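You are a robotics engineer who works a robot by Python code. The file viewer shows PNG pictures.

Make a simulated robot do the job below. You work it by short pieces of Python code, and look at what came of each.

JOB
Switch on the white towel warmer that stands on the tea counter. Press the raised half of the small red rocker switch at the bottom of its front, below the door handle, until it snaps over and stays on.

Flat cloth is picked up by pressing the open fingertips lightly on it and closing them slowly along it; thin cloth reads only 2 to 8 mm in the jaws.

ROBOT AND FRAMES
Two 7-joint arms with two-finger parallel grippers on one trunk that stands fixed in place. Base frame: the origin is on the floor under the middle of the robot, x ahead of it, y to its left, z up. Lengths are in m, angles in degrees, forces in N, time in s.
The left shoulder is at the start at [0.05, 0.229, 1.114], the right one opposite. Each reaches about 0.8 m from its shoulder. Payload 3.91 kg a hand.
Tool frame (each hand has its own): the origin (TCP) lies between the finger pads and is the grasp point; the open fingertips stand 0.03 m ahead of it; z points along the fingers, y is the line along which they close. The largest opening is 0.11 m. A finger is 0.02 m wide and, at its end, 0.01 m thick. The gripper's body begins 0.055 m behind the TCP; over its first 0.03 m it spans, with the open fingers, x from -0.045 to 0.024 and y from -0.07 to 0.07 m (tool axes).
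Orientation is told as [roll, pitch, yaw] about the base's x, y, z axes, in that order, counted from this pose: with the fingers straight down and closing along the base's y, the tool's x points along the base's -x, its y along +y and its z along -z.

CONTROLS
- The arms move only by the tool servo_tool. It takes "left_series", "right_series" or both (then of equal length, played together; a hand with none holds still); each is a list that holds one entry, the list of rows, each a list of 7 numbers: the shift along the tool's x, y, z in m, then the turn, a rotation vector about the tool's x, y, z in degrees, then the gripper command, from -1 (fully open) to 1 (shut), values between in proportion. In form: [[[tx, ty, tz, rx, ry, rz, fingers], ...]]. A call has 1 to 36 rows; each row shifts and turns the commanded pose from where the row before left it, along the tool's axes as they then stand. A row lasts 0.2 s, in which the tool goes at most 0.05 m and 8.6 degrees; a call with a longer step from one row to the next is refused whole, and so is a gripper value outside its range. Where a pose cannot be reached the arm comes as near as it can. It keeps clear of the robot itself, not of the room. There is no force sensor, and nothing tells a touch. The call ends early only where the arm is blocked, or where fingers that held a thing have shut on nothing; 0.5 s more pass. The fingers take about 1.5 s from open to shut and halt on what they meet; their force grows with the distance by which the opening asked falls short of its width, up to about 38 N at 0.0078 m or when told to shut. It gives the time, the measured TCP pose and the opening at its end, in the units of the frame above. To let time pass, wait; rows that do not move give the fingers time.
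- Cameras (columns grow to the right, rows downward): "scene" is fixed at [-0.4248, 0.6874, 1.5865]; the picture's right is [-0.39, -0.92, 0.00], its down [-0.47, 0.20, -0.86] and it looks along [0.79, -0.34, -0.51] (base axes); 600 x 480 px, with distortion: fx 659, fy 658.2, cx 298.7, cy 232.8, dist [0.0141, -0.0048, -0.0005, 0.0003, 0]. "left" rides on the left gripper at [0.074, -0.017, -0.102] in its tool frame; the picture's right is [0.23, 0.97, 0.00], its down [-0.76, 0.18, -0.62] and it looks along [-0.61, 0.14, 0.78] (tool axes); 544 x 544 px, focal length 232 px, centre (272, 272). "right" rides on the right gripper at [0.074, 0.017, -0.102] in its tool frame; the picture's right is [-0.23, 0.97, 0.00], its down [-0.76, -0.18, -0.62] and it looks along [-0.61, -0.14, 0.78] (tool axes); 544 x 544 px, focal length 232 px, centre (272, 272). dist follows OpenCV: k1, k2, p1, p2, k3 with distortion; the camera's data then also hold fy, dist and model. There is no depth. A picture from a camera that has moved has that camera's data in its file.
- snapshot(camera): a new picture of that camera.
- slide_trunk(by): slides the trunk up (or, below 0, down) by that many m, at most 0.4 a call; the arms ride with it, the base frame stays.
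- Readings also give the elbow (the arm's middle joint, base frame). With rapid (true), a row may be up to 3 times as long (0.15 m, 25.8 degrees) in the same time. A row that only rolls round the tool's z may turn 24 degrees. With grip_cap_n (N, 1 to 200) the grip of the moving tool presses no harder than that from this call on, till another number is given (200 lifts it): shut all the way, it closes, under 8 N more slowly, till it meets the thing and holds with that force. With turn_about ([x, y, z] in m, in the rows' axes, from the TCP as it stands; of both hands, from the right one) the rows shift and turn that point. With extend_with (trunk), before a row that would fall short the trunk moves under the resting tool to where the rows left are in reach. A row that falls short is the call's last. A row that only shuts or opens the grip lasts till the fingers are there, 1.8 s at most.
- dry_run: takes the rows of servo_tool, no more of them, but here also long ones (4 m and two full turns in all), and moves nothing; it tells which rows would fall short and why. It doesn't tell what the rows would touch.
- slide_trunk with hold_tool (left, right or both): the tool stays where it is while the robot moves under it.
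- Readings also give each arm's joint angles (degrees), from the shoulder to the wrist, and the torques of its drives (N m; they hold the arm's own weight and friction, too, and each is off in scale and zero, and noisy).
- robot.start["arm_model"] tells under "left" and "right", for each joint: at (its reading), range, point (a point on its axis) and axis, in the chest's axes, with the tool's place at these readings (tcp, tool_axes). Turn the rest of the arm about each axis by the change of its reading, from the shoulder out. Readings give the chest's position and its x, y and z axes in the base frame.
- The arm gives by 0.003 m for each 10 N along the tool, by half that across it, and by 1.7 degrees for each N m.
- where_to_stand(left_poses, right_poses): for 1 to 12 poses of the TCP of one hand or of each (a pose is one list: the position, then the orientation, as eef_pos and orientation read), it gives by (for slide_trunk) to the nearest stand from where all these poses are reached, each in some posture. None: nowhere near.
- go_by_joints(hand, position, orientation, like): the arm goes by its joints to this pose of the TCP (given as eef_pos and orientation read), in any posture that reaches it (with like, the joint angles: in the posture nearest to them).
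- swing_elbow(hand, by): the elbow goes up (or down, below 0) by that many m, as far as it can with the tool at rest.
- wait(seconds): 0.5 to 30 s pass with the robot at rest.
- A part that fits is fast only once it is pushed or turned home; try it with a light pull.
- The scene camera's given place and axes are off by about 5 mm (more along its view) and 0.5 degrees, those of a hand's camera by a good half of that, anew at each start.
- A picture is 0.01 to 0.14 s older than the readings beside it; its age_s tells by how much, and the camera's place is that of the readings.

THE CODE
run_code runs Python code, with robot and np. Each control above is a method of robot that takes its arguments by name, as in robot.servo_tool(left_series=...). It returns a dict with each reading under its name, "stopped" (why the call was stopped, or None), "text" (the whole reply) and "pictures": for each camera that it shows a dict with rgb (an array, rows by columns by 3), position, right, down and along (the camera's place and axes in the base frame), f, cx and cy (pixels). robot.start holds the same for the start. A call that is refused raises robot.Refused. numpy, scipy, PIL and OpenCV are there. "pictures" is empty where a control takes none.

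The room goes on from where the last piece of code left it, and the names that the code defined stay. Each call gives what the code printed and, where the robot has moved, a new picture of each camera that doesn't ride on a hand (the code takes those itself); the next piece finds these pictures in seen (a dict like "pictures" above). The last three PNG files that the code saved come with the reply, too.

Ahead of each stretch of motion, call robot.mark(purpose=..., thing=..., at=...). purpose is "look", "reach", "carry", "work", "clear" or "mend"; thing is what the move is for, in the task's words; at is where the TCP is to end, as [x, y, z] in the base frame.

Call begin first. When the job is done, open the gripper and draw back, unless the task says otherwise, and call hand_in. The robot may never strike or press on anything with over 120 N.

Request:
begin()

```text
The code runs in /workdir/runs/start0.
t: 0.0
left_eef_pos: [0.3469, 0.3846, 1.124]
left_orientation: [-0.1, -0.1, 0.0]
left_gripper_width: 0.1099
left_joint angles: [-0.7, 119.0, 19.6, 108.3, 123.6, -96.6, 25.5]
left_joint torques: [6.3, 9.36, 4.63, -2.39, 0.04, -0.01, -0.02]
left_elbow: [0.0712, 0.4989, 1.2696]
right_eef_pos: [0.4659, 0.0278, 1.1106]
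right_orientation: [0.0, 0.1, 0.0]
right_gripper_width: 0.1101
right_joint angles: [107.5, 4.2, -79.6, 69.6, -77.2, 106.7, -111.2]
right_joint torques: [12.55, 1.57, 3.9, -1.45, 0.05, 0.02, 0.02]
right_elbow: [0.3445, -0.2336, 1.2109]
trunk travel left (down, up): [-0.334, 0.169]
chest position: [0.0003, 0.0002, 1.1138]
chest axes: [[1.0, 0.0, 0.0], [0.0, 1.0, 0.0], [0.0, 0.0, 1.0]]
at 0 s; pictures: scene
```

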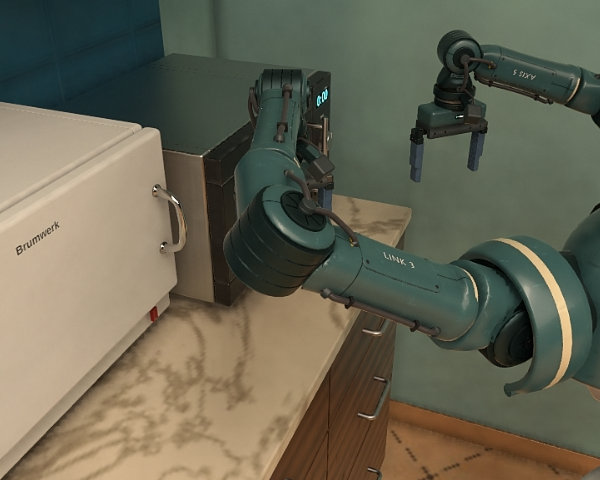

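```python
from PIL import Image
import json
print({k:v for k,v in robot.start.items() if k not in('pictures','text')})
P={}
for c in ['scene','left','right']:
    r=robot.snapshot(camera=c); p=r['pictures'][c]; P[c]=p
    print(c,{k:v for k,v in p.items() if k!='rgb'})
    im=Image.fromarray(p['rgb']); im.resize((im.width*2,im.height*2),Image.LANCZOS).save(c+'.png')
```

```text
{'stopped': None, 't': 0.0, 'left_eef_pos': [0.3469, 0.3846, 1.124], 'left_orientation': [-0.1, -0.1, 0.0], 'left_gripper_width': 0.1099, 'left_joint angles': [-0.7, 119.0, 19.6, 108.3, 123.6, -96.6, 25.5], 'left_joint torques': [6.3, 9.36, 4.63, -2.39, 0.04, -0.01, -0.02], 'left_elbow': [0.0712, 0.4989, 1.2696], 'right_eef_pos': [0.4659, 0.0278, 1.1106], 'right_orientation': [0.0, 0.1, 0.0], 'right_gripper_width': 0.1101, 'right_joint angles': [107.5, 4.2, -79.6, 69.6, -77.2, 106.7, -111.2], 'right_joint torques': [12.55, 1.57, 3.9, -1.45, 0.05, 0.02, 0.02], 'right_elbow': [0.3445, -0.2336, 1.2109], 'trunk travel left (down, up)': [-0.334, 0.169], 'chest position': [0.0003, 0.0002, 1.1138], 'chest axes': [[1.0, 0.0, 0.0], [0.0, 1.0, 0.0], [0.0, 0.0, 1.0]], 'arm_model': {'left': {'at': [-0.68, 118.97, 19.56, 108.27, 123.55, -96.63, 25.5], 'range': [[-66.0, 170.0], [-23.0, 147.0], [-147.0, 147.0], [2.0, 144.0], [-164.0, 164.0], [-115.0, 115.0], [-172.0, 172.0]], 'point': [[0.05, 0.1646, 0.0], [0.05, 0.229, 0.0], [0.0505, 0.3104, 0.045], [0.0707, 0.497, 0.1558], [0.1628, 0.4715, 0.1778], [0.3456, 0.3841, 0.2014], [0.3456, 0.384, 0.1464]], 'axis': [[0.0, -1.0, 0.0], [0.9999, 0.0, -0.0119], [-0.0058, -0.8749, -0.4843], [0.325, 0.4564, -0.8283], [-0.8962, 0.4283, -0.1156], [-0.4313, -0.9022, 0.0009], [0.0003, 0.0009, 1.0]], 'slides': [False, False, False, False, False, False, False], 'tcp': [0.3456, 0.3839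, 0.0114], 'tool_axes': [[-1.0, 0.0008, 0.0003], [0.0008, 1.0, -0.0009], [-0.0003, -0.0009, -1.0]]}, 'right': {'at': [107.45, 4.24, -79.56, 69.56, -77.2, 106.66, -111.16], 'range': [[-66.0, 170.0], [-23.0, 147.0], [-147.0, 147.0], [2.0, 144.0], [-164.0, 164.0], [-115.0, 115.0], [-172.0, 172.0]], 'point': [[0.05, -0.1646, 0.0], [0.05, -0.229, 0.0], [0.1385, -0.2359, 0.0278], [0.3452, -0.2323, 0.0966], [0.3962, -0.1548, 0.1284], [0.4668, 0.0274, 0.1869], [0.4668, 0.0274, 0.1319]], 'axis': [[0.0, -1.0, 0.0], [0.2999, 0.0, -0.954], [0.9513, -0.0739, 0.2991], [-0.3078, -0.1807, 0.9342], [0.3463, 0.8932, 0.2868], [-0.9324, 0.3615, 0.0], [0.0001, 0.0001, -1.0]], 'slides': [False, False, False, False, False, False, False], 'tcp': [0.4668, 0.0274, -0.0031], 'tool_axes': [[-1.0, 0.0005, -0.0001], [0.0005, 1.0, 0.0001], [0.0001, 0.0001, -1.0]]}}}
scene {'position': array([-0.4248,  0.6874,  1.5865]), 'right': array([-0.3901, -0.9208,  0.    ]), 'down': array([-0.4682,  0.1984, -0.8611]), 'along': array([ 0.7929, -0.3359, -0.5085]), 'f': 659.0, 'cx': 298.7, 'cy': 232.8, 'fy': 658.2, 'dist': array([ 0.0141, -0.0048, -0.0005,  0.0003,  0.    ]), 'model': 'radial', 'age_s': 0.116}
left {'position': array([0.2729, 0.3666, 1.2264]), 'right': array([-2.279e-01,  9.736e-01, -2.000e-04]), 'down': array([0.7619, 0.1785, 0.6225]), 'along': array([ 0.6062,  0.1418, -0.7826]), 'f': 232.2, 'cx': 272.0, 'cy': 272.0, 'age_s': 0.104}
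right {'position': array([0.3937, 0.0444, 1.2141]), 'right': array([2.283e-01, 9.736e-01, 5.000e-04]), 'down': array([ 0.7618, -0.179 ,  0.6227]), 'along': array([ 0.6063, -0.1418, -0.7825]), 'f': 232.2, 'cx': 272.0, 'cy': 272.0, 'age_s': 0.108}
at 0 s; pictures: scene.png, left.png, right.png
```

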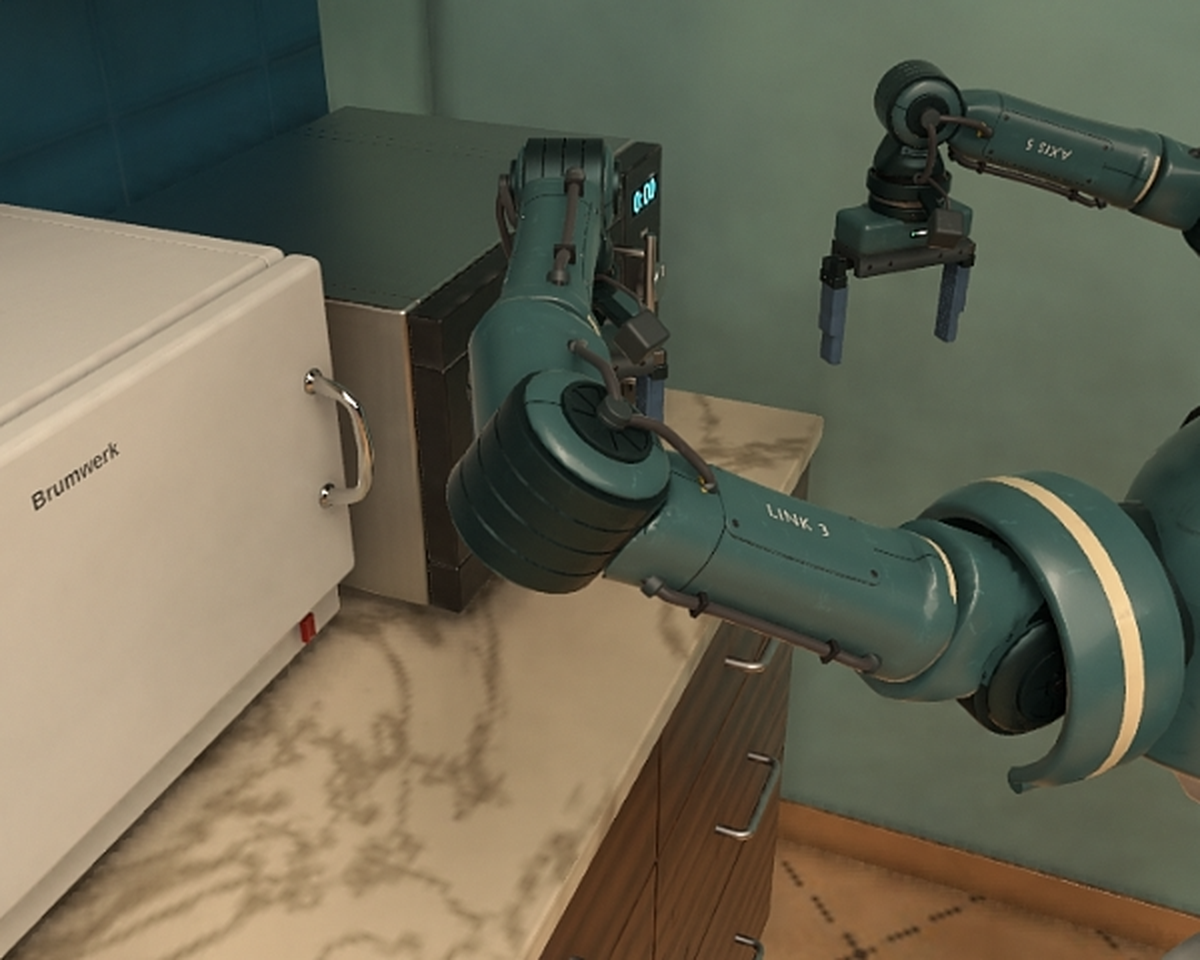

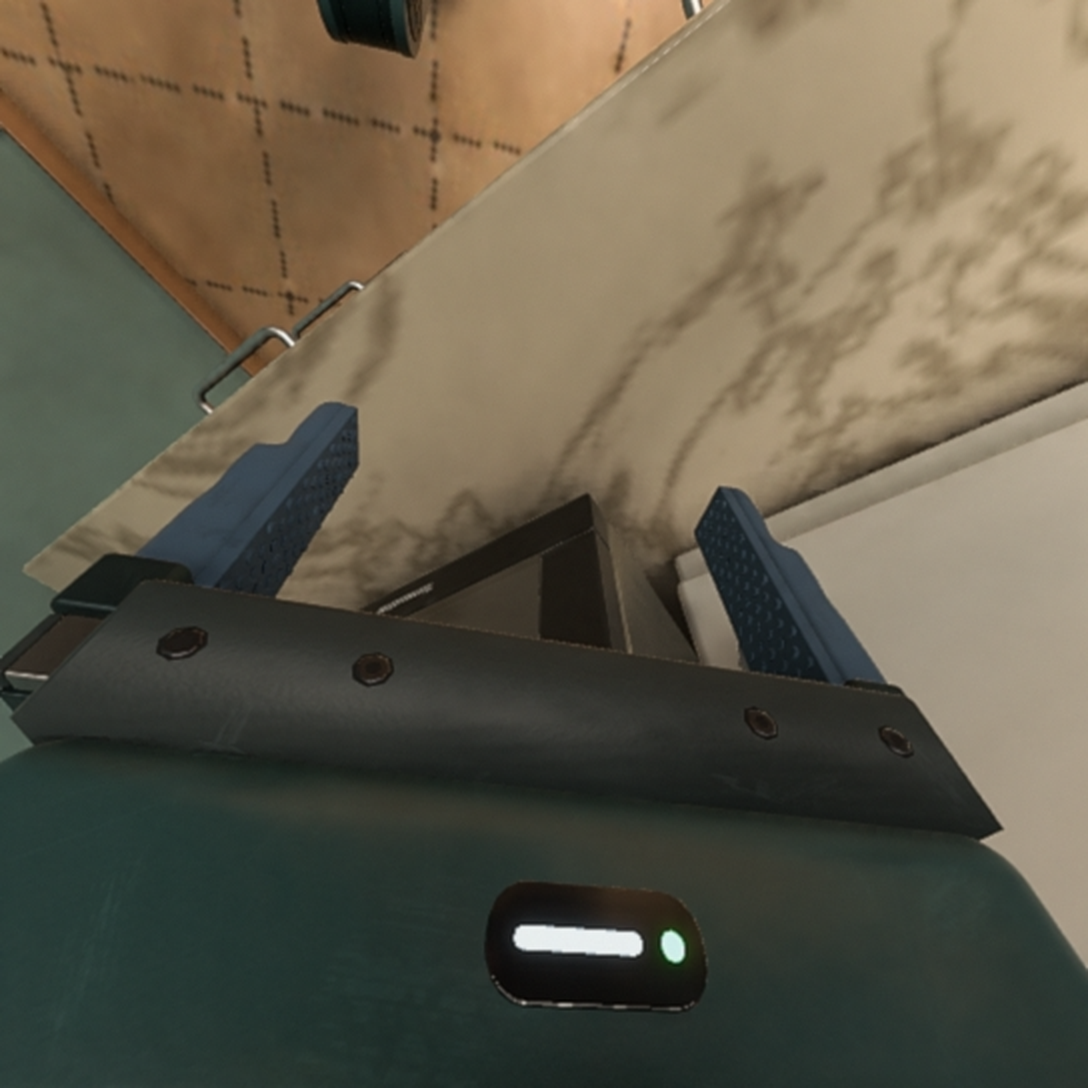

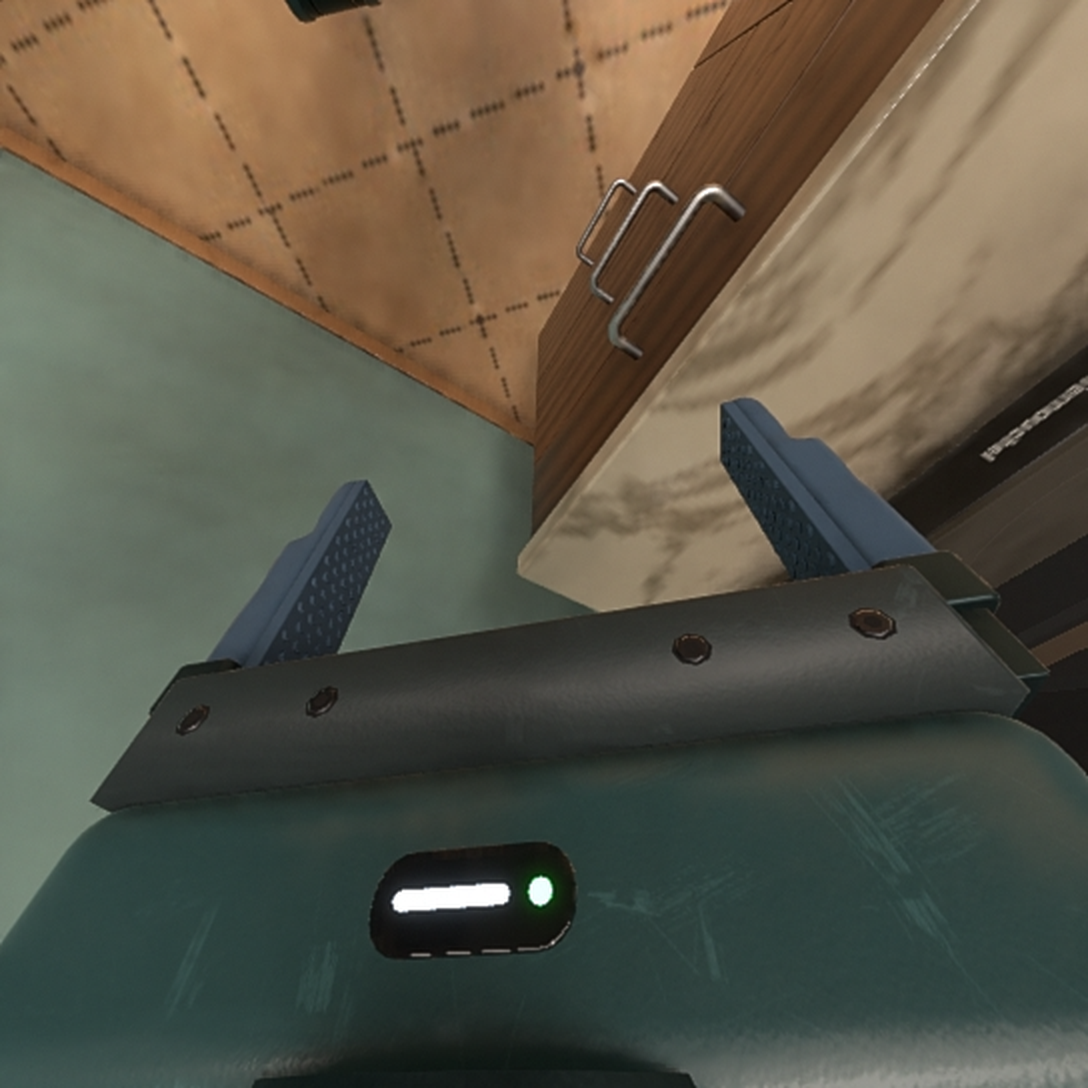

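```python
import cv2
def ray(p,u,v):
    if 'dist' in p:
        K=np.array([[p['f'],0,p['cx']],[0,p['fy'],p['cy']],[0,0,1]])
        x,y=cv2.undistortPoints(np.array([[[u,v]]],float),K,np.array(p['dist']))[0,0]
    else: x=(u-p['cx'])/p['f']; y=(v-p['cy'])/p['f']
    d=x*np.array(p['right'])+y*np.array(p['down'])+np.array(p['along'])
    return np.array(p['position']),d/np.linalg.norm(d)
def tri(rs):
    A=sum(np.eye(3)-np.outer(d,d) for o,d in rs); b=sum((np.eye(3)-np.outer(d,d))@o for o,d in rs)
    X=np.linalg.solve(A,b); return X,[round(float(np.linalg.norm(np.cross(X-o,d))),4) for o,d in rs]
def onz(r,z):
    o,d=r; return o+d*(z-o[2])/d[2]
def proj(p,X):
    q=np.array(X)-p['position']; z=q@p['along']
    return np.array([p['cx']+p['f']*(q@p['right'])/z,p['cy']+p.get('fy',p['f'])*(q@p['down'])/z])
def crop(p,box,s,name):
    im=Image.fromarray(p['rgb']).crop(box); im.resize((im.width*s,im.height*s),Image.BICUBIC).save(name)
np.set_printoptions(precision=4,suppress=True)
S,L,R=P['scene'],P['left'],P['right']
print('mw',tri([ray(S,230,305.5),ray(L,294,247)]))
print('corner',tri([ray(S,411,208),ray(L,11.5,285),ray(R,259,285)]))
print('warmer corner',tri([ray(S,170,303),ray(L,339,277)]))
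crop(S,(120,270,200,350),12,'a.png'); crop(L,(300,200,440,340),7,'b.png')
```

```text
mw (array([0.4579, 0.4442, 0.9084]), [0.0036, 0.0036])
corner (array([ 0.6668, -0.0449,  0.8939]), [0.0049, 0.0055, 0.0009])
warmer corner (array([0.4957, 0.5372, 0.9148]), [0.0026, 0.0026])
at 0 s; pictures: a.png, b.png
```

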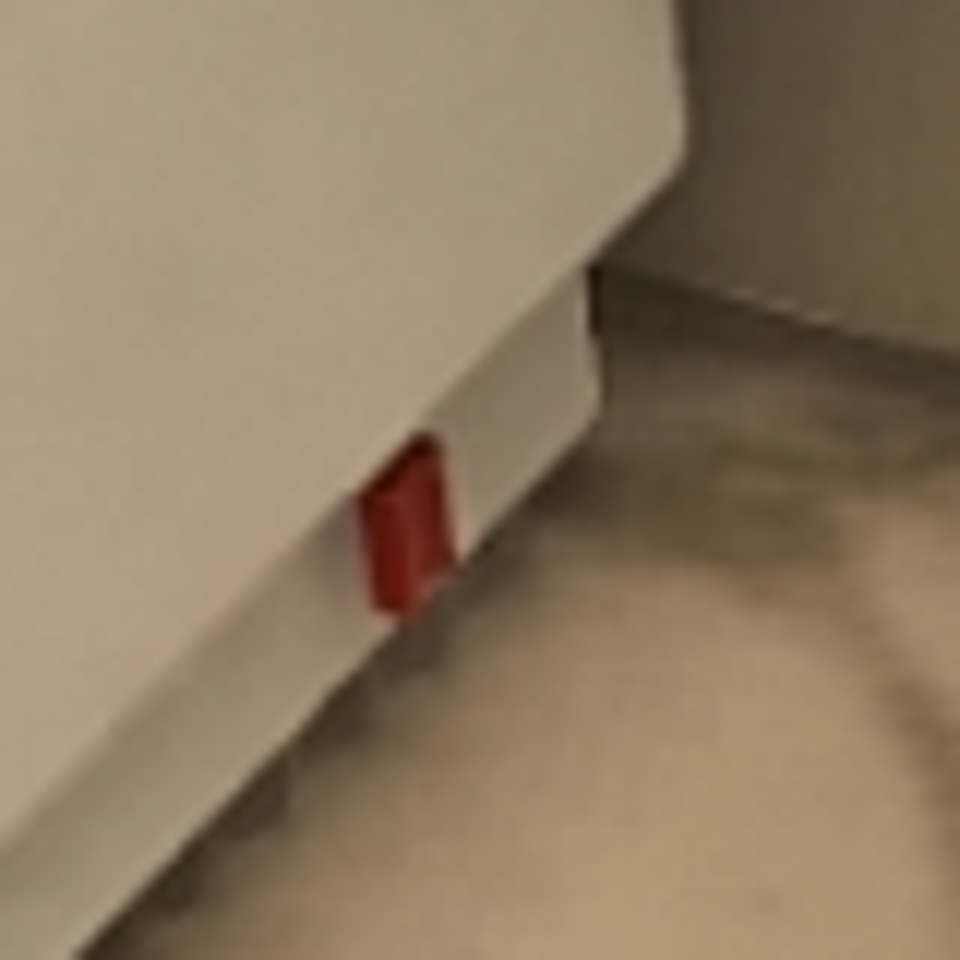

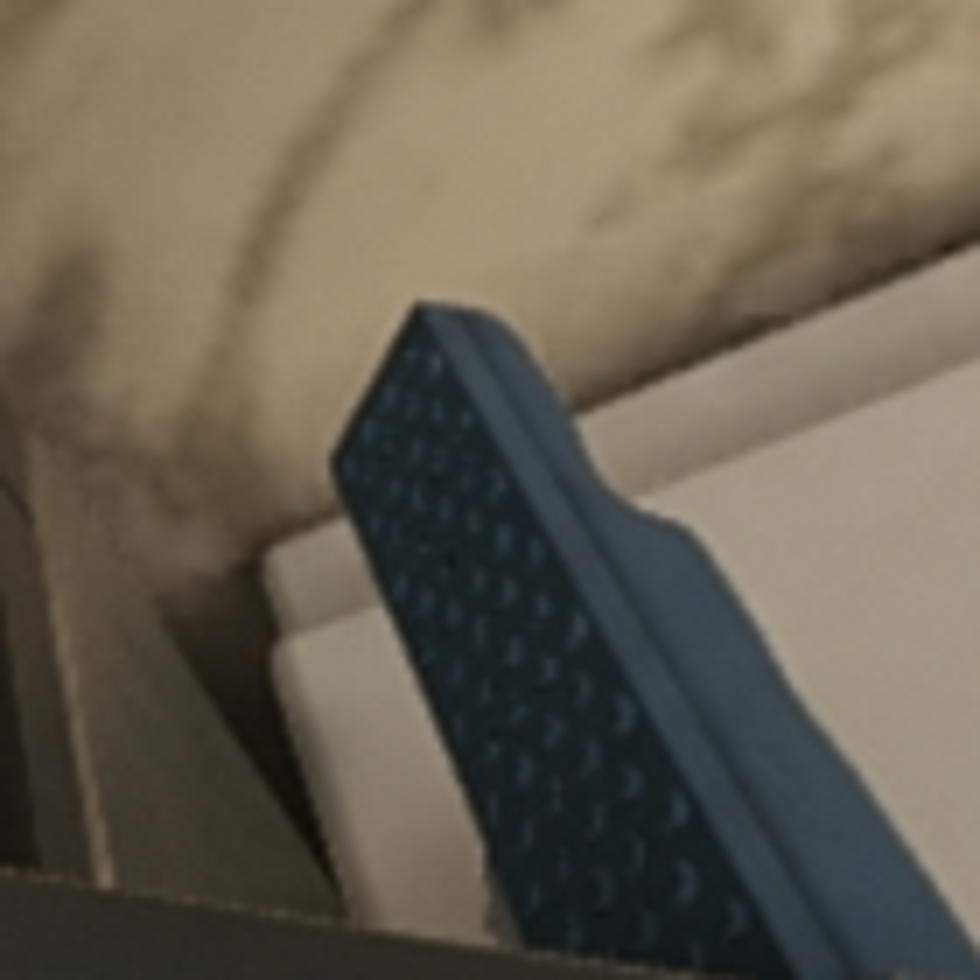

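```python
for z in [0.9]:
    print('edge S',[onz(ray(S,*q),z) for q in [(411,208),(330,358),(268,480)]])
    print('edge L',[onz(ray(L,*q),z) for q in [(11.5,285),(185,141),(360,1)]])
for z in [0.91,0.915]:
    print('plinth S',[onz(ray(S,*q),z) for q in [(169.5,303.5),(126,349.5),(1,479)]])
    print('plinth L',[onz(ray(L,*q),z) for q in [(338,277.5),(439.5,234.3),(543,190.5)]])
print('mw front L',[onz(ray(L,*q),.908) for q in [(294,247),(182,304)]])
print('mw side S',[onz(ray(S,*q),.908) for q in [(230,305.5),(170,291)]])
print('door corner',tri([ray(S,176.7,283),ray(L,338.7,291.5)]))
print('vein',tri([ray(S,247,399),ray(L,380,95)]))
```

```text
edge S [array([ 0.6481, -0.0338,  0.9   ]), array([0.2751, 0.3383, 0.9   ]), array([0.0999, 0.5069, 0.9   ])]
edge L [array([ 0.6679, -0.044 ,  0.9   ]), array([0.3483, 0.2734, 0.9   ]), array([0.193, 0.432, 0.9  ])]
plinth S [array([0.4972, 0.5364, 0.91  ]), array([0.4063, 0.6263, 0.91  ]), array([0.2226, 0.8119, 0.91  ])]
plinth L [array([0.5034, 0.5408, 0.91  ]), array([0.3868, 0.6584, 0.91  ]), array([0.2959, 0.7507, 0.91  ])]
plinth S [array([0.4904, 0.5375, 0.915 ]), array([0.4001, 0.6268, 0.915 ]), array([0.2179, 0.811 , 0.915 ])]
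plinth L [array([0.4998, 0.538 , 0.915 ]), array([0.385 , 0.6538, 0.915 ]), array([0.2955, 0.7446, 0.915 ])]
mw front L [array([0.4612, 0.4471, 0.908 ]), array([0.6383, 0.2702, 0.908 ])]
mw side S [array([0.4541, 0.4423, 0.908 ]), array([0.5358, 0.5265, 0.908 ])]
door corner (array([0.4905, 0.5237, 0.9576]), [0.0043, 0.0043])
vein (array([0.2503, 0.4855, 0.8939]), [0.0026, 0.0026])
at 0 s; pictures: none, as the robot has not moved
```

```python
from scipy.spatial.transform import Rotation as Ro, Slerp
n=np.array([1,1,0])/2**.5; t=np.array([-1,1,0])/2**.5; up=np.array([0,0,1.])
def onn(r,c):
    o,d=r; return o+d*(c-o@n)/(d@n)
def loc(X): return np.array([X@n,X@t,X[2]])
def wor(a,b,c): return a*n+b*t+c*up
for c in [.722,.727,.732]: print('sw',[loc(onn(ray(S,*q),c)) for q in [(153.8,313.7),(156,306),(158,317),(153,311),(154.5,321)]])
for c in [.72,.73]:
    h=[loc(onn(ray(S,*q),c)) for q in [(156,190),(163.5,247),(176.7,283),(159,130)]]; print('handle feet, door corners',h)
    for q in [(184,222),(181,246)]:
        o,d=ray(S,*q); print(loc(o+d*(h[0][1]-o@t)/(d@t)))
R0=np.diag([-1.,1,-1])
def Rof(e): return Ro.from_euler('xyz',e,degrees=True).as_matrix()@R0
def eul(Rm): return Ro.from_matrix(Rm@R0.T).as_euler('xyz',degrees=True)
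def Rtool(yaw,pit,camup):
    y,p=np.radians([yaw,pit]); z=np.array([np.cos(y)*np.cos(p),np.sin(y)*np.cos(p),-np.sin(p)])
    yy=np.array([-np.sin(y),np.cos(y),0])*(-1 if camup else 1)
    return np.column_stack([np.cross(yy,z),yy,z])
M=robot.start['arm_model']['left']
def fk(q,chest=np.array([0,0,1.1138])):
    Rm=np.eye(3); T=np.zeros(3); pts=[]
    for i in range(7):
        p=np.array(M['point'][i]); a=np.array(M['axis'][i]); pts.append(Rm@p+T+chest)
        Ri=Ro.from_rotvec(a/np.linalg.norm(a)*np.radians(q[i]-M['at'][i])).as_matrix()
        T=T+Rm@(p-Ri@p); Rm=Rm@Ri
    return Rm@np.array(M['tcp'])+T+chest,Rm@np.array(M['tool_axes']).T,pts
from scipy.optimize import least_squares
rg=np.array(M['range'])
def ik(X,Rm,q0):
    def f(q):
        p,r,_=fk(q); return np.r_[(p-X)*100,Ro.from_matrix(r@Rm.T).as_rotvec()*20,(q-q0)*0.001]
    s=least_squares(f,np.clip(q0,rg[:,0]+.1,rg[:,1]-.1),bounds=(rg[:,0],rg[:,1])); return s.x,np.linalg.norm(s.fun[:6])
p0=np.array(robot.start['left_eef_pos']); r0=Rof(robot.start['left_orientation']); q0=np.array(M['at'])
print(loc(p0))
for yaw,pit,cu in [(35,25,True),(35,38,False)]:
    Rm=Rtool(yaw,pit,cu); X=wor(.727,.076,.925)-0.03*Rm[:,2]
    q=q0.copy(); sl=Slerp([0,1],Ro.from_matrix([r0,Rm]))
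    print(yaw,pit,cu,eul(Rm),np.degrees(Ro.from_matrix(r0.T@Rm).magnitude()))
    for s in np.linspace(0,1,11)[1:]:
        q,e=ik(p0+(X-p0)*s,sl(s).as_matrix(),q); print(q.round(0),round(e,3),loc(fk(q)[2][3]))
crop(S,(390,20,520,200),6,'a.png')
```

```text
sw [array([0.722 , 0.0857, 0.9321]), array([0.722 , 0.0773, 0.9417]), array([0.722 , 0.076 , 0.9184]), array([0.722 , 0.0867, 0.9383]), array([0.722 , 0.0865, 0.9178])]
sw [array([0.727 , 0.0791, 0.926 ]), array([0.727 , 0.0706, 0.9357]), array([0.727 , 0.0693, 0.9121]), array([0.727 , 0.0802, 0.9322]), array([0.727 , 0.08  , 0.9115])]
sw [array([0.732 , 0.0726, 0.9199]), array([0.732 , 0.064 , 0.9297]), array([0.732 , 0.0627, 0.9059]), array([0.732 , 0.0737, 0.9262]), array([0.732 , 0.0734, 0.9053])]
handle feet, door corners [array([0.72  , 0.0414, 1.1355]), array([0.72  , 0.0402, 1.0333]), array([0.72  , 0.0155, 0.9476]), array([0.72  , 0.0157, 1.2225])]
[0.6762 0.0414 1.0892]
[0.6862 0.0414 1.0437]
handle feet, door corners [array([0.73  , 0.0275, 1.127 ]), array([0.73  , 0.0263, 1.023 ]), array([0.73  , 0.0011, 0.9356]), array([0.73  , 0.0013, 1.2157])]
[0.6853 0.0275 1.0799]
[0.6955 0.0275 1.0336]
[0.5172 0.0267 1.124 ]
35 25 True [   0.   65. -145.] 150.68682969796126
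[ -6. 121.  20. 109. 117. -96.  13.] 0.0 [0.4075 0.2878 1.2761]
[ -9. 122.  19. 111. 109. -95.   2.] 0.0 [0.4124 0.2774 1.2797]
[-12. 123.  17. 113. 100. -92.  -8.] 0.0 [0.4166 0.2703 1.2805]
[-13. 123.  14. 117.  89. -89. -16.] 0.0 [0.4201 0.2666 1.279 ]
[-14. 123.  10. 120.  78. -84. -24.] 0.0 [0.4228 0.266  1.2757]
[-14. 123.   3. 123.  65. -79. -31.] 0.0 [0.4247 0.2678 1.2715]
[-14. 122.  -4. 125.  51. -72. -37.] 0.0 [0.4258 0.2707 1.2673]
[-14. 122. -12. 125.  36. -65. -41.] 0.0 [0.4269 0.2737 1.2626]
[-15. 120. -20. 123.  19. -57. -44.] 0.0 [0.4291 0.2779 1.2548]
[-15. 118. -26. 118.   2. -49. -46.] 0.0 [0.4317 0.285  1.2421]
35 38 False [  0. -52.  35.] 61.938393970548546
[  2. 115.  16. 111. 116. -93.  28.] 0.0 [0.4045 0.3139 1.2497]
[  6. 110.  11. 113. 108. -90.  32.] 0.0 [0.4072 0.3255 1.2272]
[ 12. 106.   5. 115. 100. -88.  35.] 0.0 [0.4095 0.3357 1.2019]
[ 20. 105.  -7. 117.  93. -81.  38.] 0.0 [0.404  0.3443 1.1938]
[ 24. 107. -17. 118.  87. -72.  42.] 0.0 [0.3959 0.3499 1.1988]
[ 26. 108. -24. 119.  80. -64.  47.] 0.0 [0.3919 0.3525 1.2011]
[ 26. 108. -30. 119.  71. -58.  55.] 0.0 [0.3923 0.3532 1.1985]
[ 26. 107. -35. 118.  60. -53.  64.] 0.0 [0.3961 0.3527 1.1902]
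[ 26. 104. -40. 117.  48. -50.  73.] 0.0 [0.4022 0.3513 1.1773]
[ 26. 101. -44. 115.  36. -49.  84.] 0.0 [0.4095 0.3485 1.1609]
at 0 s; pictures: a.png
```

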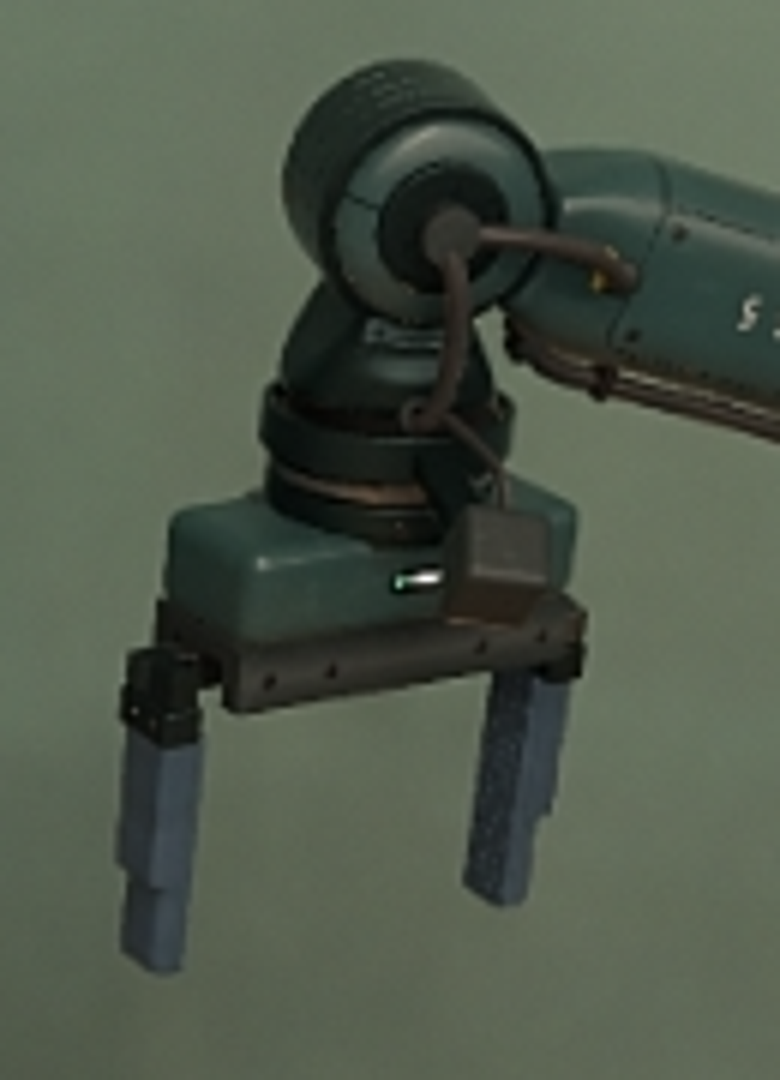

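```python
ims=[robot.snapshot(camera='scene')['pictures']['scene']['rgb'].astype(float) for i in range(8)]
A=np.mean(ims,0)
c=A[298:330,140:172]
Image.fromarray(np.clip(c*1.4,0,255).astype('uint8')).resize((960,960),Image.LANCZOS).save('a.png')
Image.fromarray(np.clip((c[...,0]-60)*2.5,0,255).astype('uint8')).resize((960,960),Image.NEAREST).save('b.png')
```

```text
at 0 s; pictures: a.png, b.png
```

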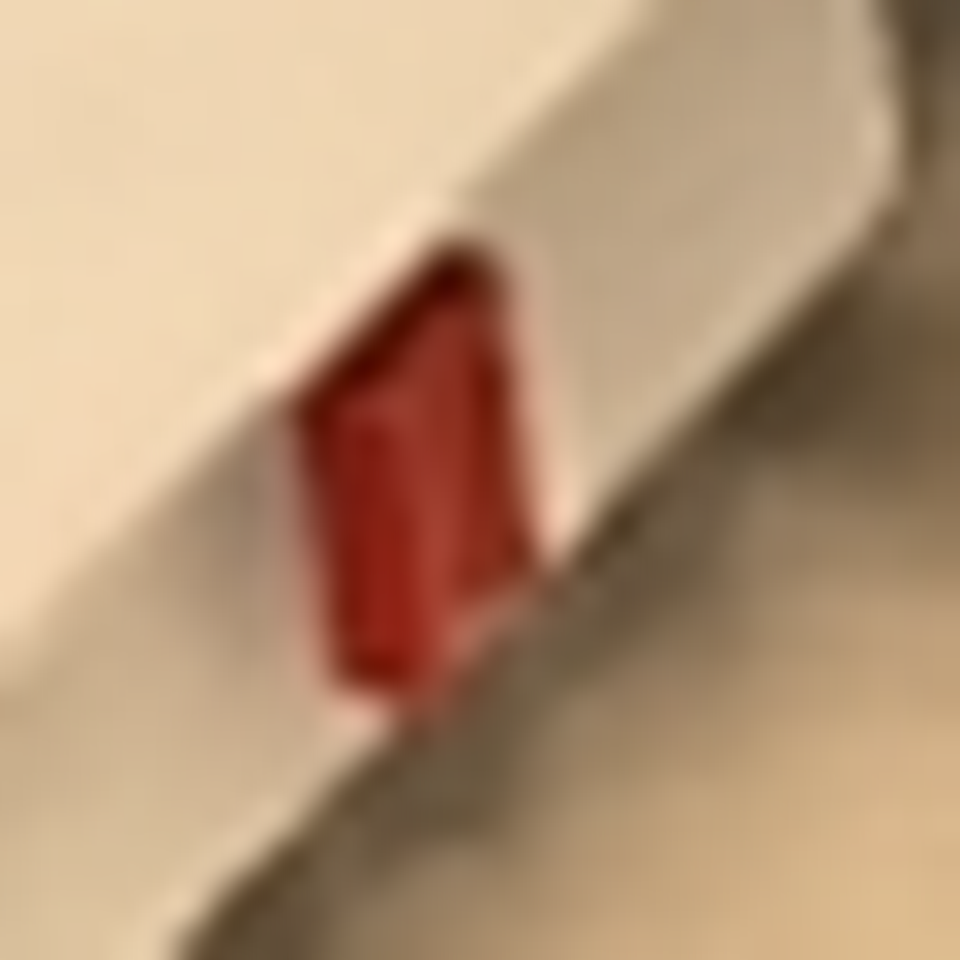

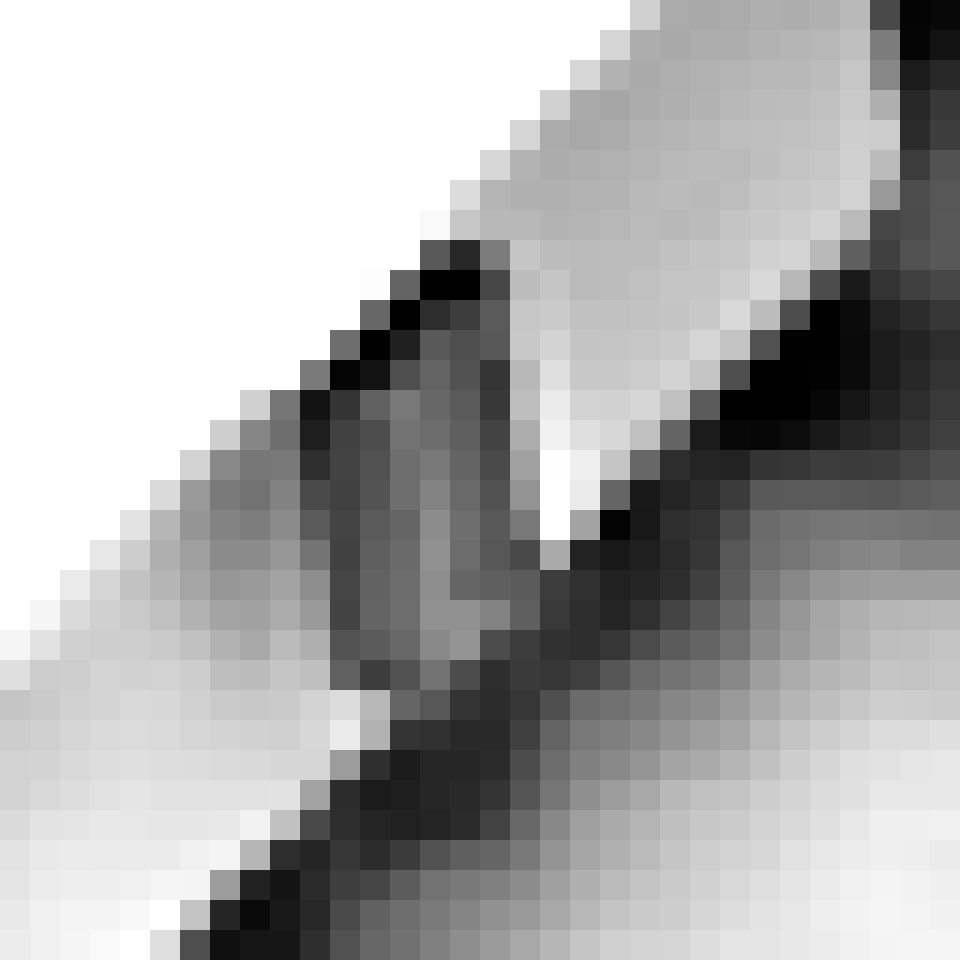

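```python
def rows_to(pa,ra,pb,rb,N,g0=1,g1=1,ease=True):
    sl=Slerp([0,1],Ro.from_matrix([ra,rb])); rows=[]; p,r=pa,ra; poses=[]
    w=np.ones(N)
    if ease and N>=6: w[[0,-1]]=.35; w[[1,-2]]=.7
    ss=np.minimum(np.cumsum(w)/w.sum(),1)
    for s in ss:
        pn=pa+(pb-pa)*s; rn=sl(s).as_matrix()
        rows.append([float(x) for x in (*(r.T@(pn-p)),*Ro.from_matrix(r.T@rn).as_rotvec(degrees=True),g0+(g1-g0)*min(1,s*1.4))])
        p,r=pn,rn; poses.append((p,r))
    return rows,poses
RP=Rtool(38,32,True); EDGE=np.array([0.01,0,0.03])
pre=wor(.645,.08,.95)-RP@EDGE
rows,poses=rows_to(p0,r0,pre,RP,21,-1,1)
pts=np.array([[x,y,z] for x in(-.045,.03) for y in(-.075,0,.075) for z in(-.055,-.11)]+[[x,y,.03] for x in(-.01,.01) for y in(-.065,.065)]+[[x,y,z] for x in(.06,.105) for y in(-.04,.005) for z in(-.09,-.135)])
for p,r in poses[::2]:
    W=np.array([loc(p+r@k) for k in pts])
    dm=np.hypot(np.maximum(.635-W[:,0],0),np.maximum(W[:,1]+.005,0)).min()
    print(loc(p),round(dm,3),W[:,0].max().round(3),W[:,2].min().round(3))
print(pre,robot.dry_run(left_series=[rows])['text'])
```

```text
[0.519  0.0277 1.1209] 0.058 0.604 1.09
[0.5277 0.0328 1.1061] 0.038 0.611 1.068
[0.5379 0.0388 1.0887] 0.025 0.613 1.044
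[0.548  0.0447 1.0712] 0.026 0.62 1.022
[0.5582 0.0507 1.0538] 0.035 0.63 1.002
[0.5684 0.0567 1.0363] 0.032 0.639 0.984
[0.5786 0.0627 1.0189] 0.024 0.644 0.97
[0.5888 0.0687 1.0015] 0.019 0.645 0.957
[0.599  0.0746 0.984 ] 0.017 0.644 0.947
[0.6091 0.0806 0.9666] 0.02 0.64 0.937
[0.6145 0.0837 0.9574] 0.02 0.653 0.933
[0.3753 0.4937 0.9574] every row is in reach
at 0 s; pictures: scene
```

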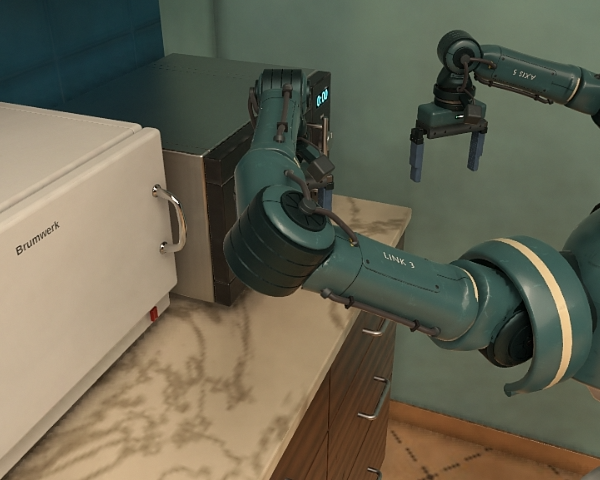

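```python
def rows_from(poses,p,r,gs):
    rows=[]
    for (pn,rn),g in zip(poses,gs):
        rows.append([float(x) for x in (*(r.T@(pn-p)),*Ro.from_matrix(r.T@rn).as_rotvec(degrees=True),g)]); p,r=pn,rn
    return rows
ps=[]
for p,r in poses:
    s=np.linalg.norm(p-p0)/np.linalg.norm(pre-p0)
    ps.append((p+4*s*(1-s)*wor(-.012,.022,0),r))
rows2=rows_from(ps,p0,r0,[r[6] for r in rows])
d=robot.dry_run(left_series=[rows2])['text']; print(d)
if 'every row is in reach' in d:
    robot.mark(purpose='reach',thing='red rocker switch of the towel warmer',at=pre.tolist())
    o=robot.servo_tool(left_series=[rows2]); print(o['text'])
    L1=robot.snapshot(camera='left')['pictures']['left']
    crop(L1,(0,0,544,544),2,'left.png')
    u,v=proj(L1,wor(.727,.078,.925)).astype(int); print(u,v)
    crop(L1,(u-40,v-40,u+40,v+40),12,'a.png')
```

```text
every row is in reach
t: 4.7
left_eef_pos: [0.3731, 0.493, 0.9596]
left_orientation: [-0.5, 57.9, -142.9]
left_gripper_width: 0.0
left_joint angles: [8.3, 119.0, -39.3, 136.9, 16.8, -57.2, -59.9]
left_joint torques: [5.04, 10.65, 4.09, -0.11, -0.47, -0.42, 0.02]
left_elbow: [0.0452, 0.5056, 1.2549]
right_eef_pos: [0.4659, 0.0279, 1.1107]
right_orientation: [0.0, 0.1, 0.0]
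right_gripper_width: 0.1101
right_joint angles: [107.5, 4.2, -79.6, 69.6, -77.2, 106.7, -111.2]
right_joint torques: [12.82, 1.04, 3.82, -1.38, 0.09, 0.04, 0.01]
right_elbow: [0.3445, -0.2336, 1.2109]
left joints allow a turn about the tool's z of: [150.0, -260.0]
trunk travel left (down, up): [-0.334, 0.169]
chest position: [0.0002, 0.0002, 1.1138]
chest axes: [[1.0, 0.0, 0.0001], [0.0, 1.0, 0.0], [-0.0001, 0.0, 1.0]]
272 148
at 5 s; pictures: scene, left.png, a.png
```

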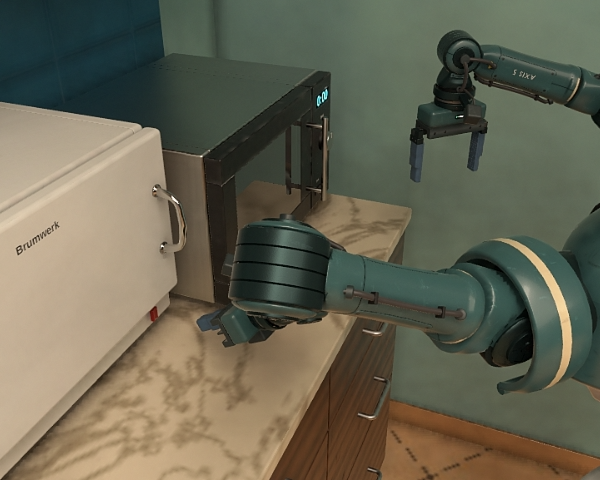

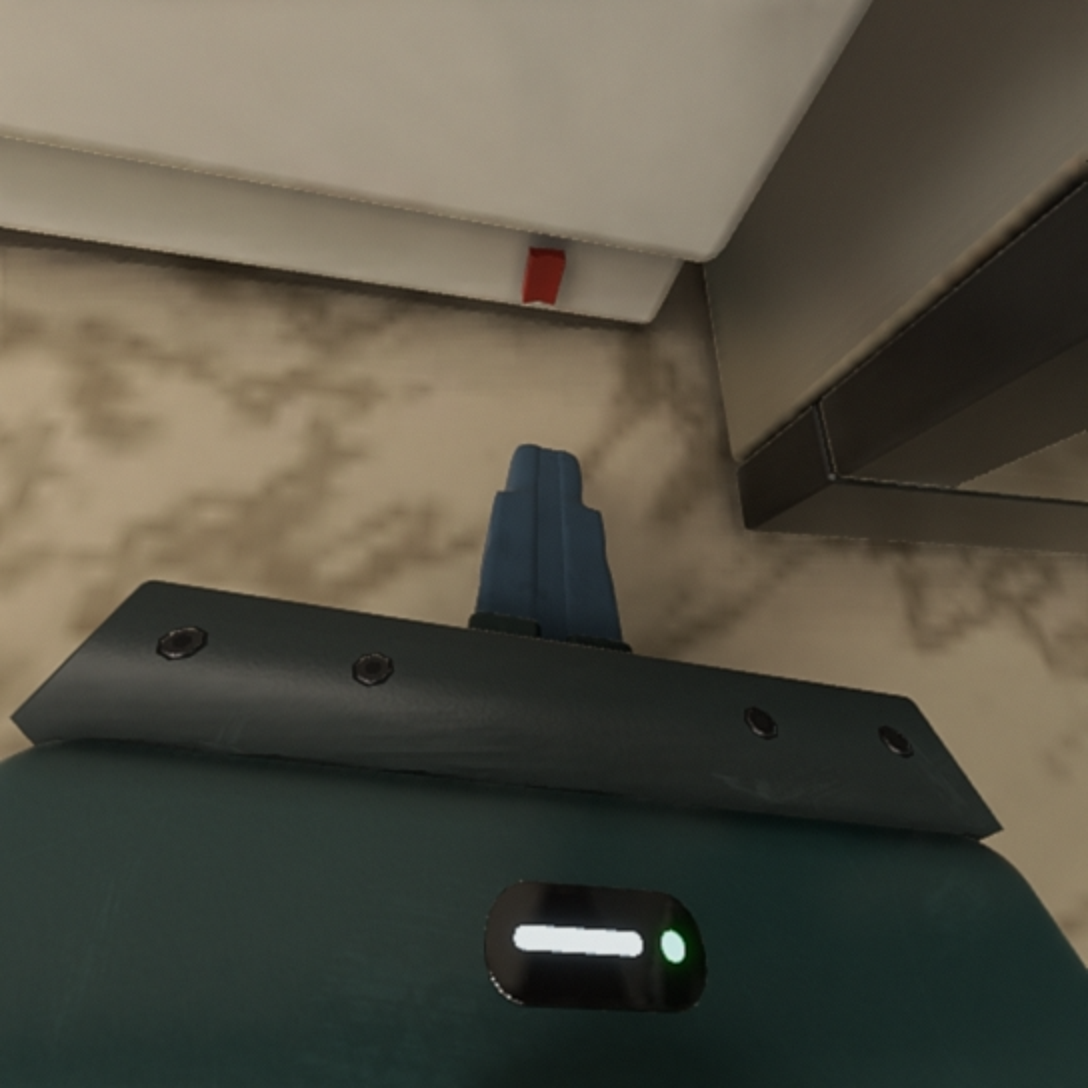

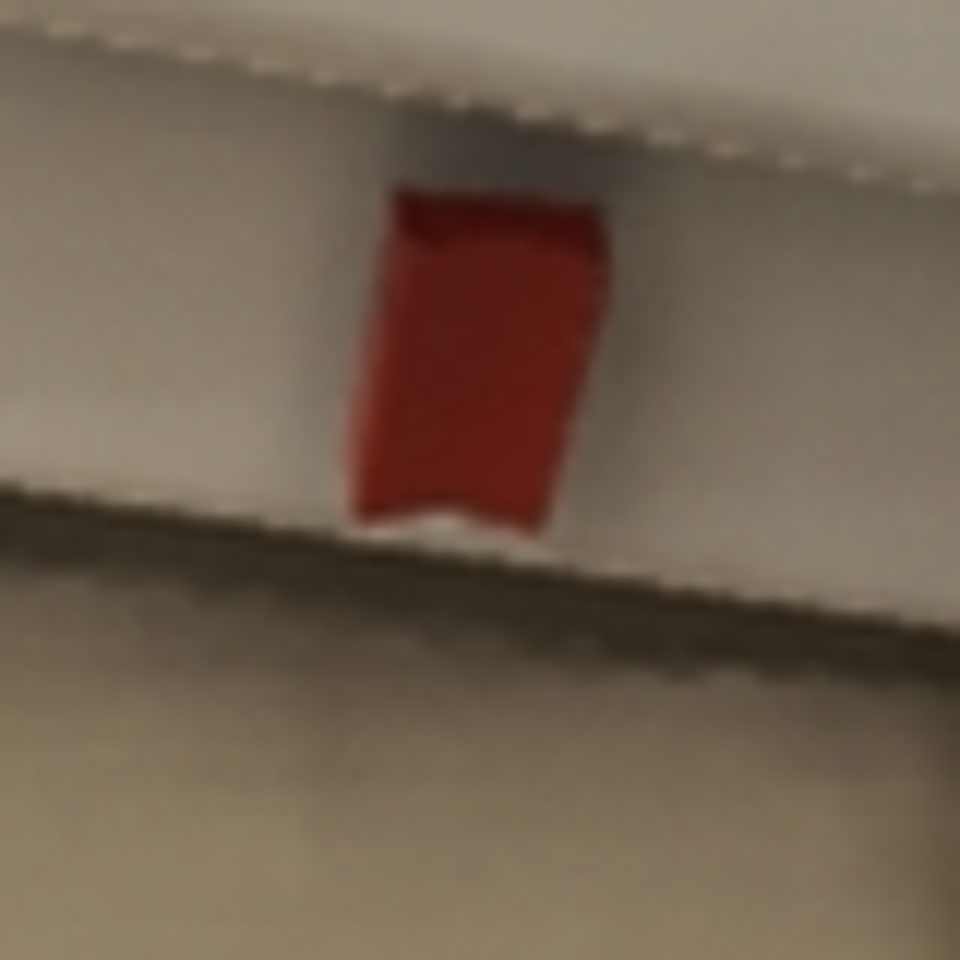

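```python
def avg(cam,k=8):
    ps=[robot.snapshot(camera=cam) for i in range(k)]
    p=dict(ps[-1]['pictures'][cam]); p['avg']=np.mean([q['pictures'][cam]['rgb'].astype(float) for q in ps],0); return p,ps[-1]
def cropa(p,box,s,name,g=1.5):
    im=Image.fromarray(np.clip(p['avg']*g,0,255).astype('uint8')).crop(box); im.resize((im.width*s,im.height*s),Image.BICUBIC).save(name)
L1,o1=avg('left'); S1,_=avg('scene')
print(o1.get('left_eef_pos'),o1.get('left_orientation'),{k:v for k,v in L1.items() if k not in('rgb','avg')})
cropa(L1,(252,118,292,158),24,'a.png',2.0)
cropa(S1,(140,290,230,350),12,'b.png',1.3)
cropa(L1,(240,205,310,275),14,'c.png',1.8)
print('plinth corner',[ (loc(a),b) for a,b in [tri([ray(S,169.5,303.5),ray(L1,324.5,161.5)]),tri([ray(L,337.5,278.5),ray(L1,324.5,161.5)])]])
print('mw',[ (loc(a),b) for a,b in [tri([ray(S,230,305.5),ray(L1,373,264)]),tri([ray(L,294,247),ray(L1,373,264)])]])
for nm,a,b in [('BL',(153.6,321.6),(261.2,151.3)),('BR',(157.6,316.8),(276.7,152.2)),('TR',(156,306.5),(282.3,129.5)),('TL',(152.8,311),(264.3,127))]:
    X,e=tri([ray(S,*a),ray(L1,*b)]); print(nm,loc(X),e)
```

```text
None None {'position': array([0.3228, 0.4762, 1.0744]), 'right': array([ 0.6897, -0.6993,  0.1877]), 'down': array([-0.6311, -0.7077, -0.3175]), 'along': array([ 0.3548,  0.1005, -0.9296]), 'f': 232.2, 'cx': 272.0, 'cy': 272.0, 'age_s': 0.09}
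plinth corner [(array([0.7328, 0.0265, 0.9111]), [0.0023, 0.0023]), (array([0.7382, 0.0247, 0.9105]), [0.0011, 0.0011])]
mw [(array([ 0.6382, -0.0168,  0.9008]), [0.0004, 0.0004]), (array([ 0.6334, -0.0065,  0.9179]), [0.0027, 0.0027])]
BL [0.7241 0.088  0.9198] [0.0026, 0.0026]
BR [0.7251 0.0747 0.92  ] [0.0028, 0.0028]
TR [0.7247 0.0753 0.9421] [0.0031, 0.0031]
TL [0.7214 0.0896 0.9441] [0.0032, 0.0032]
at 5 s; pictures: a.png, b.png, c.png
```

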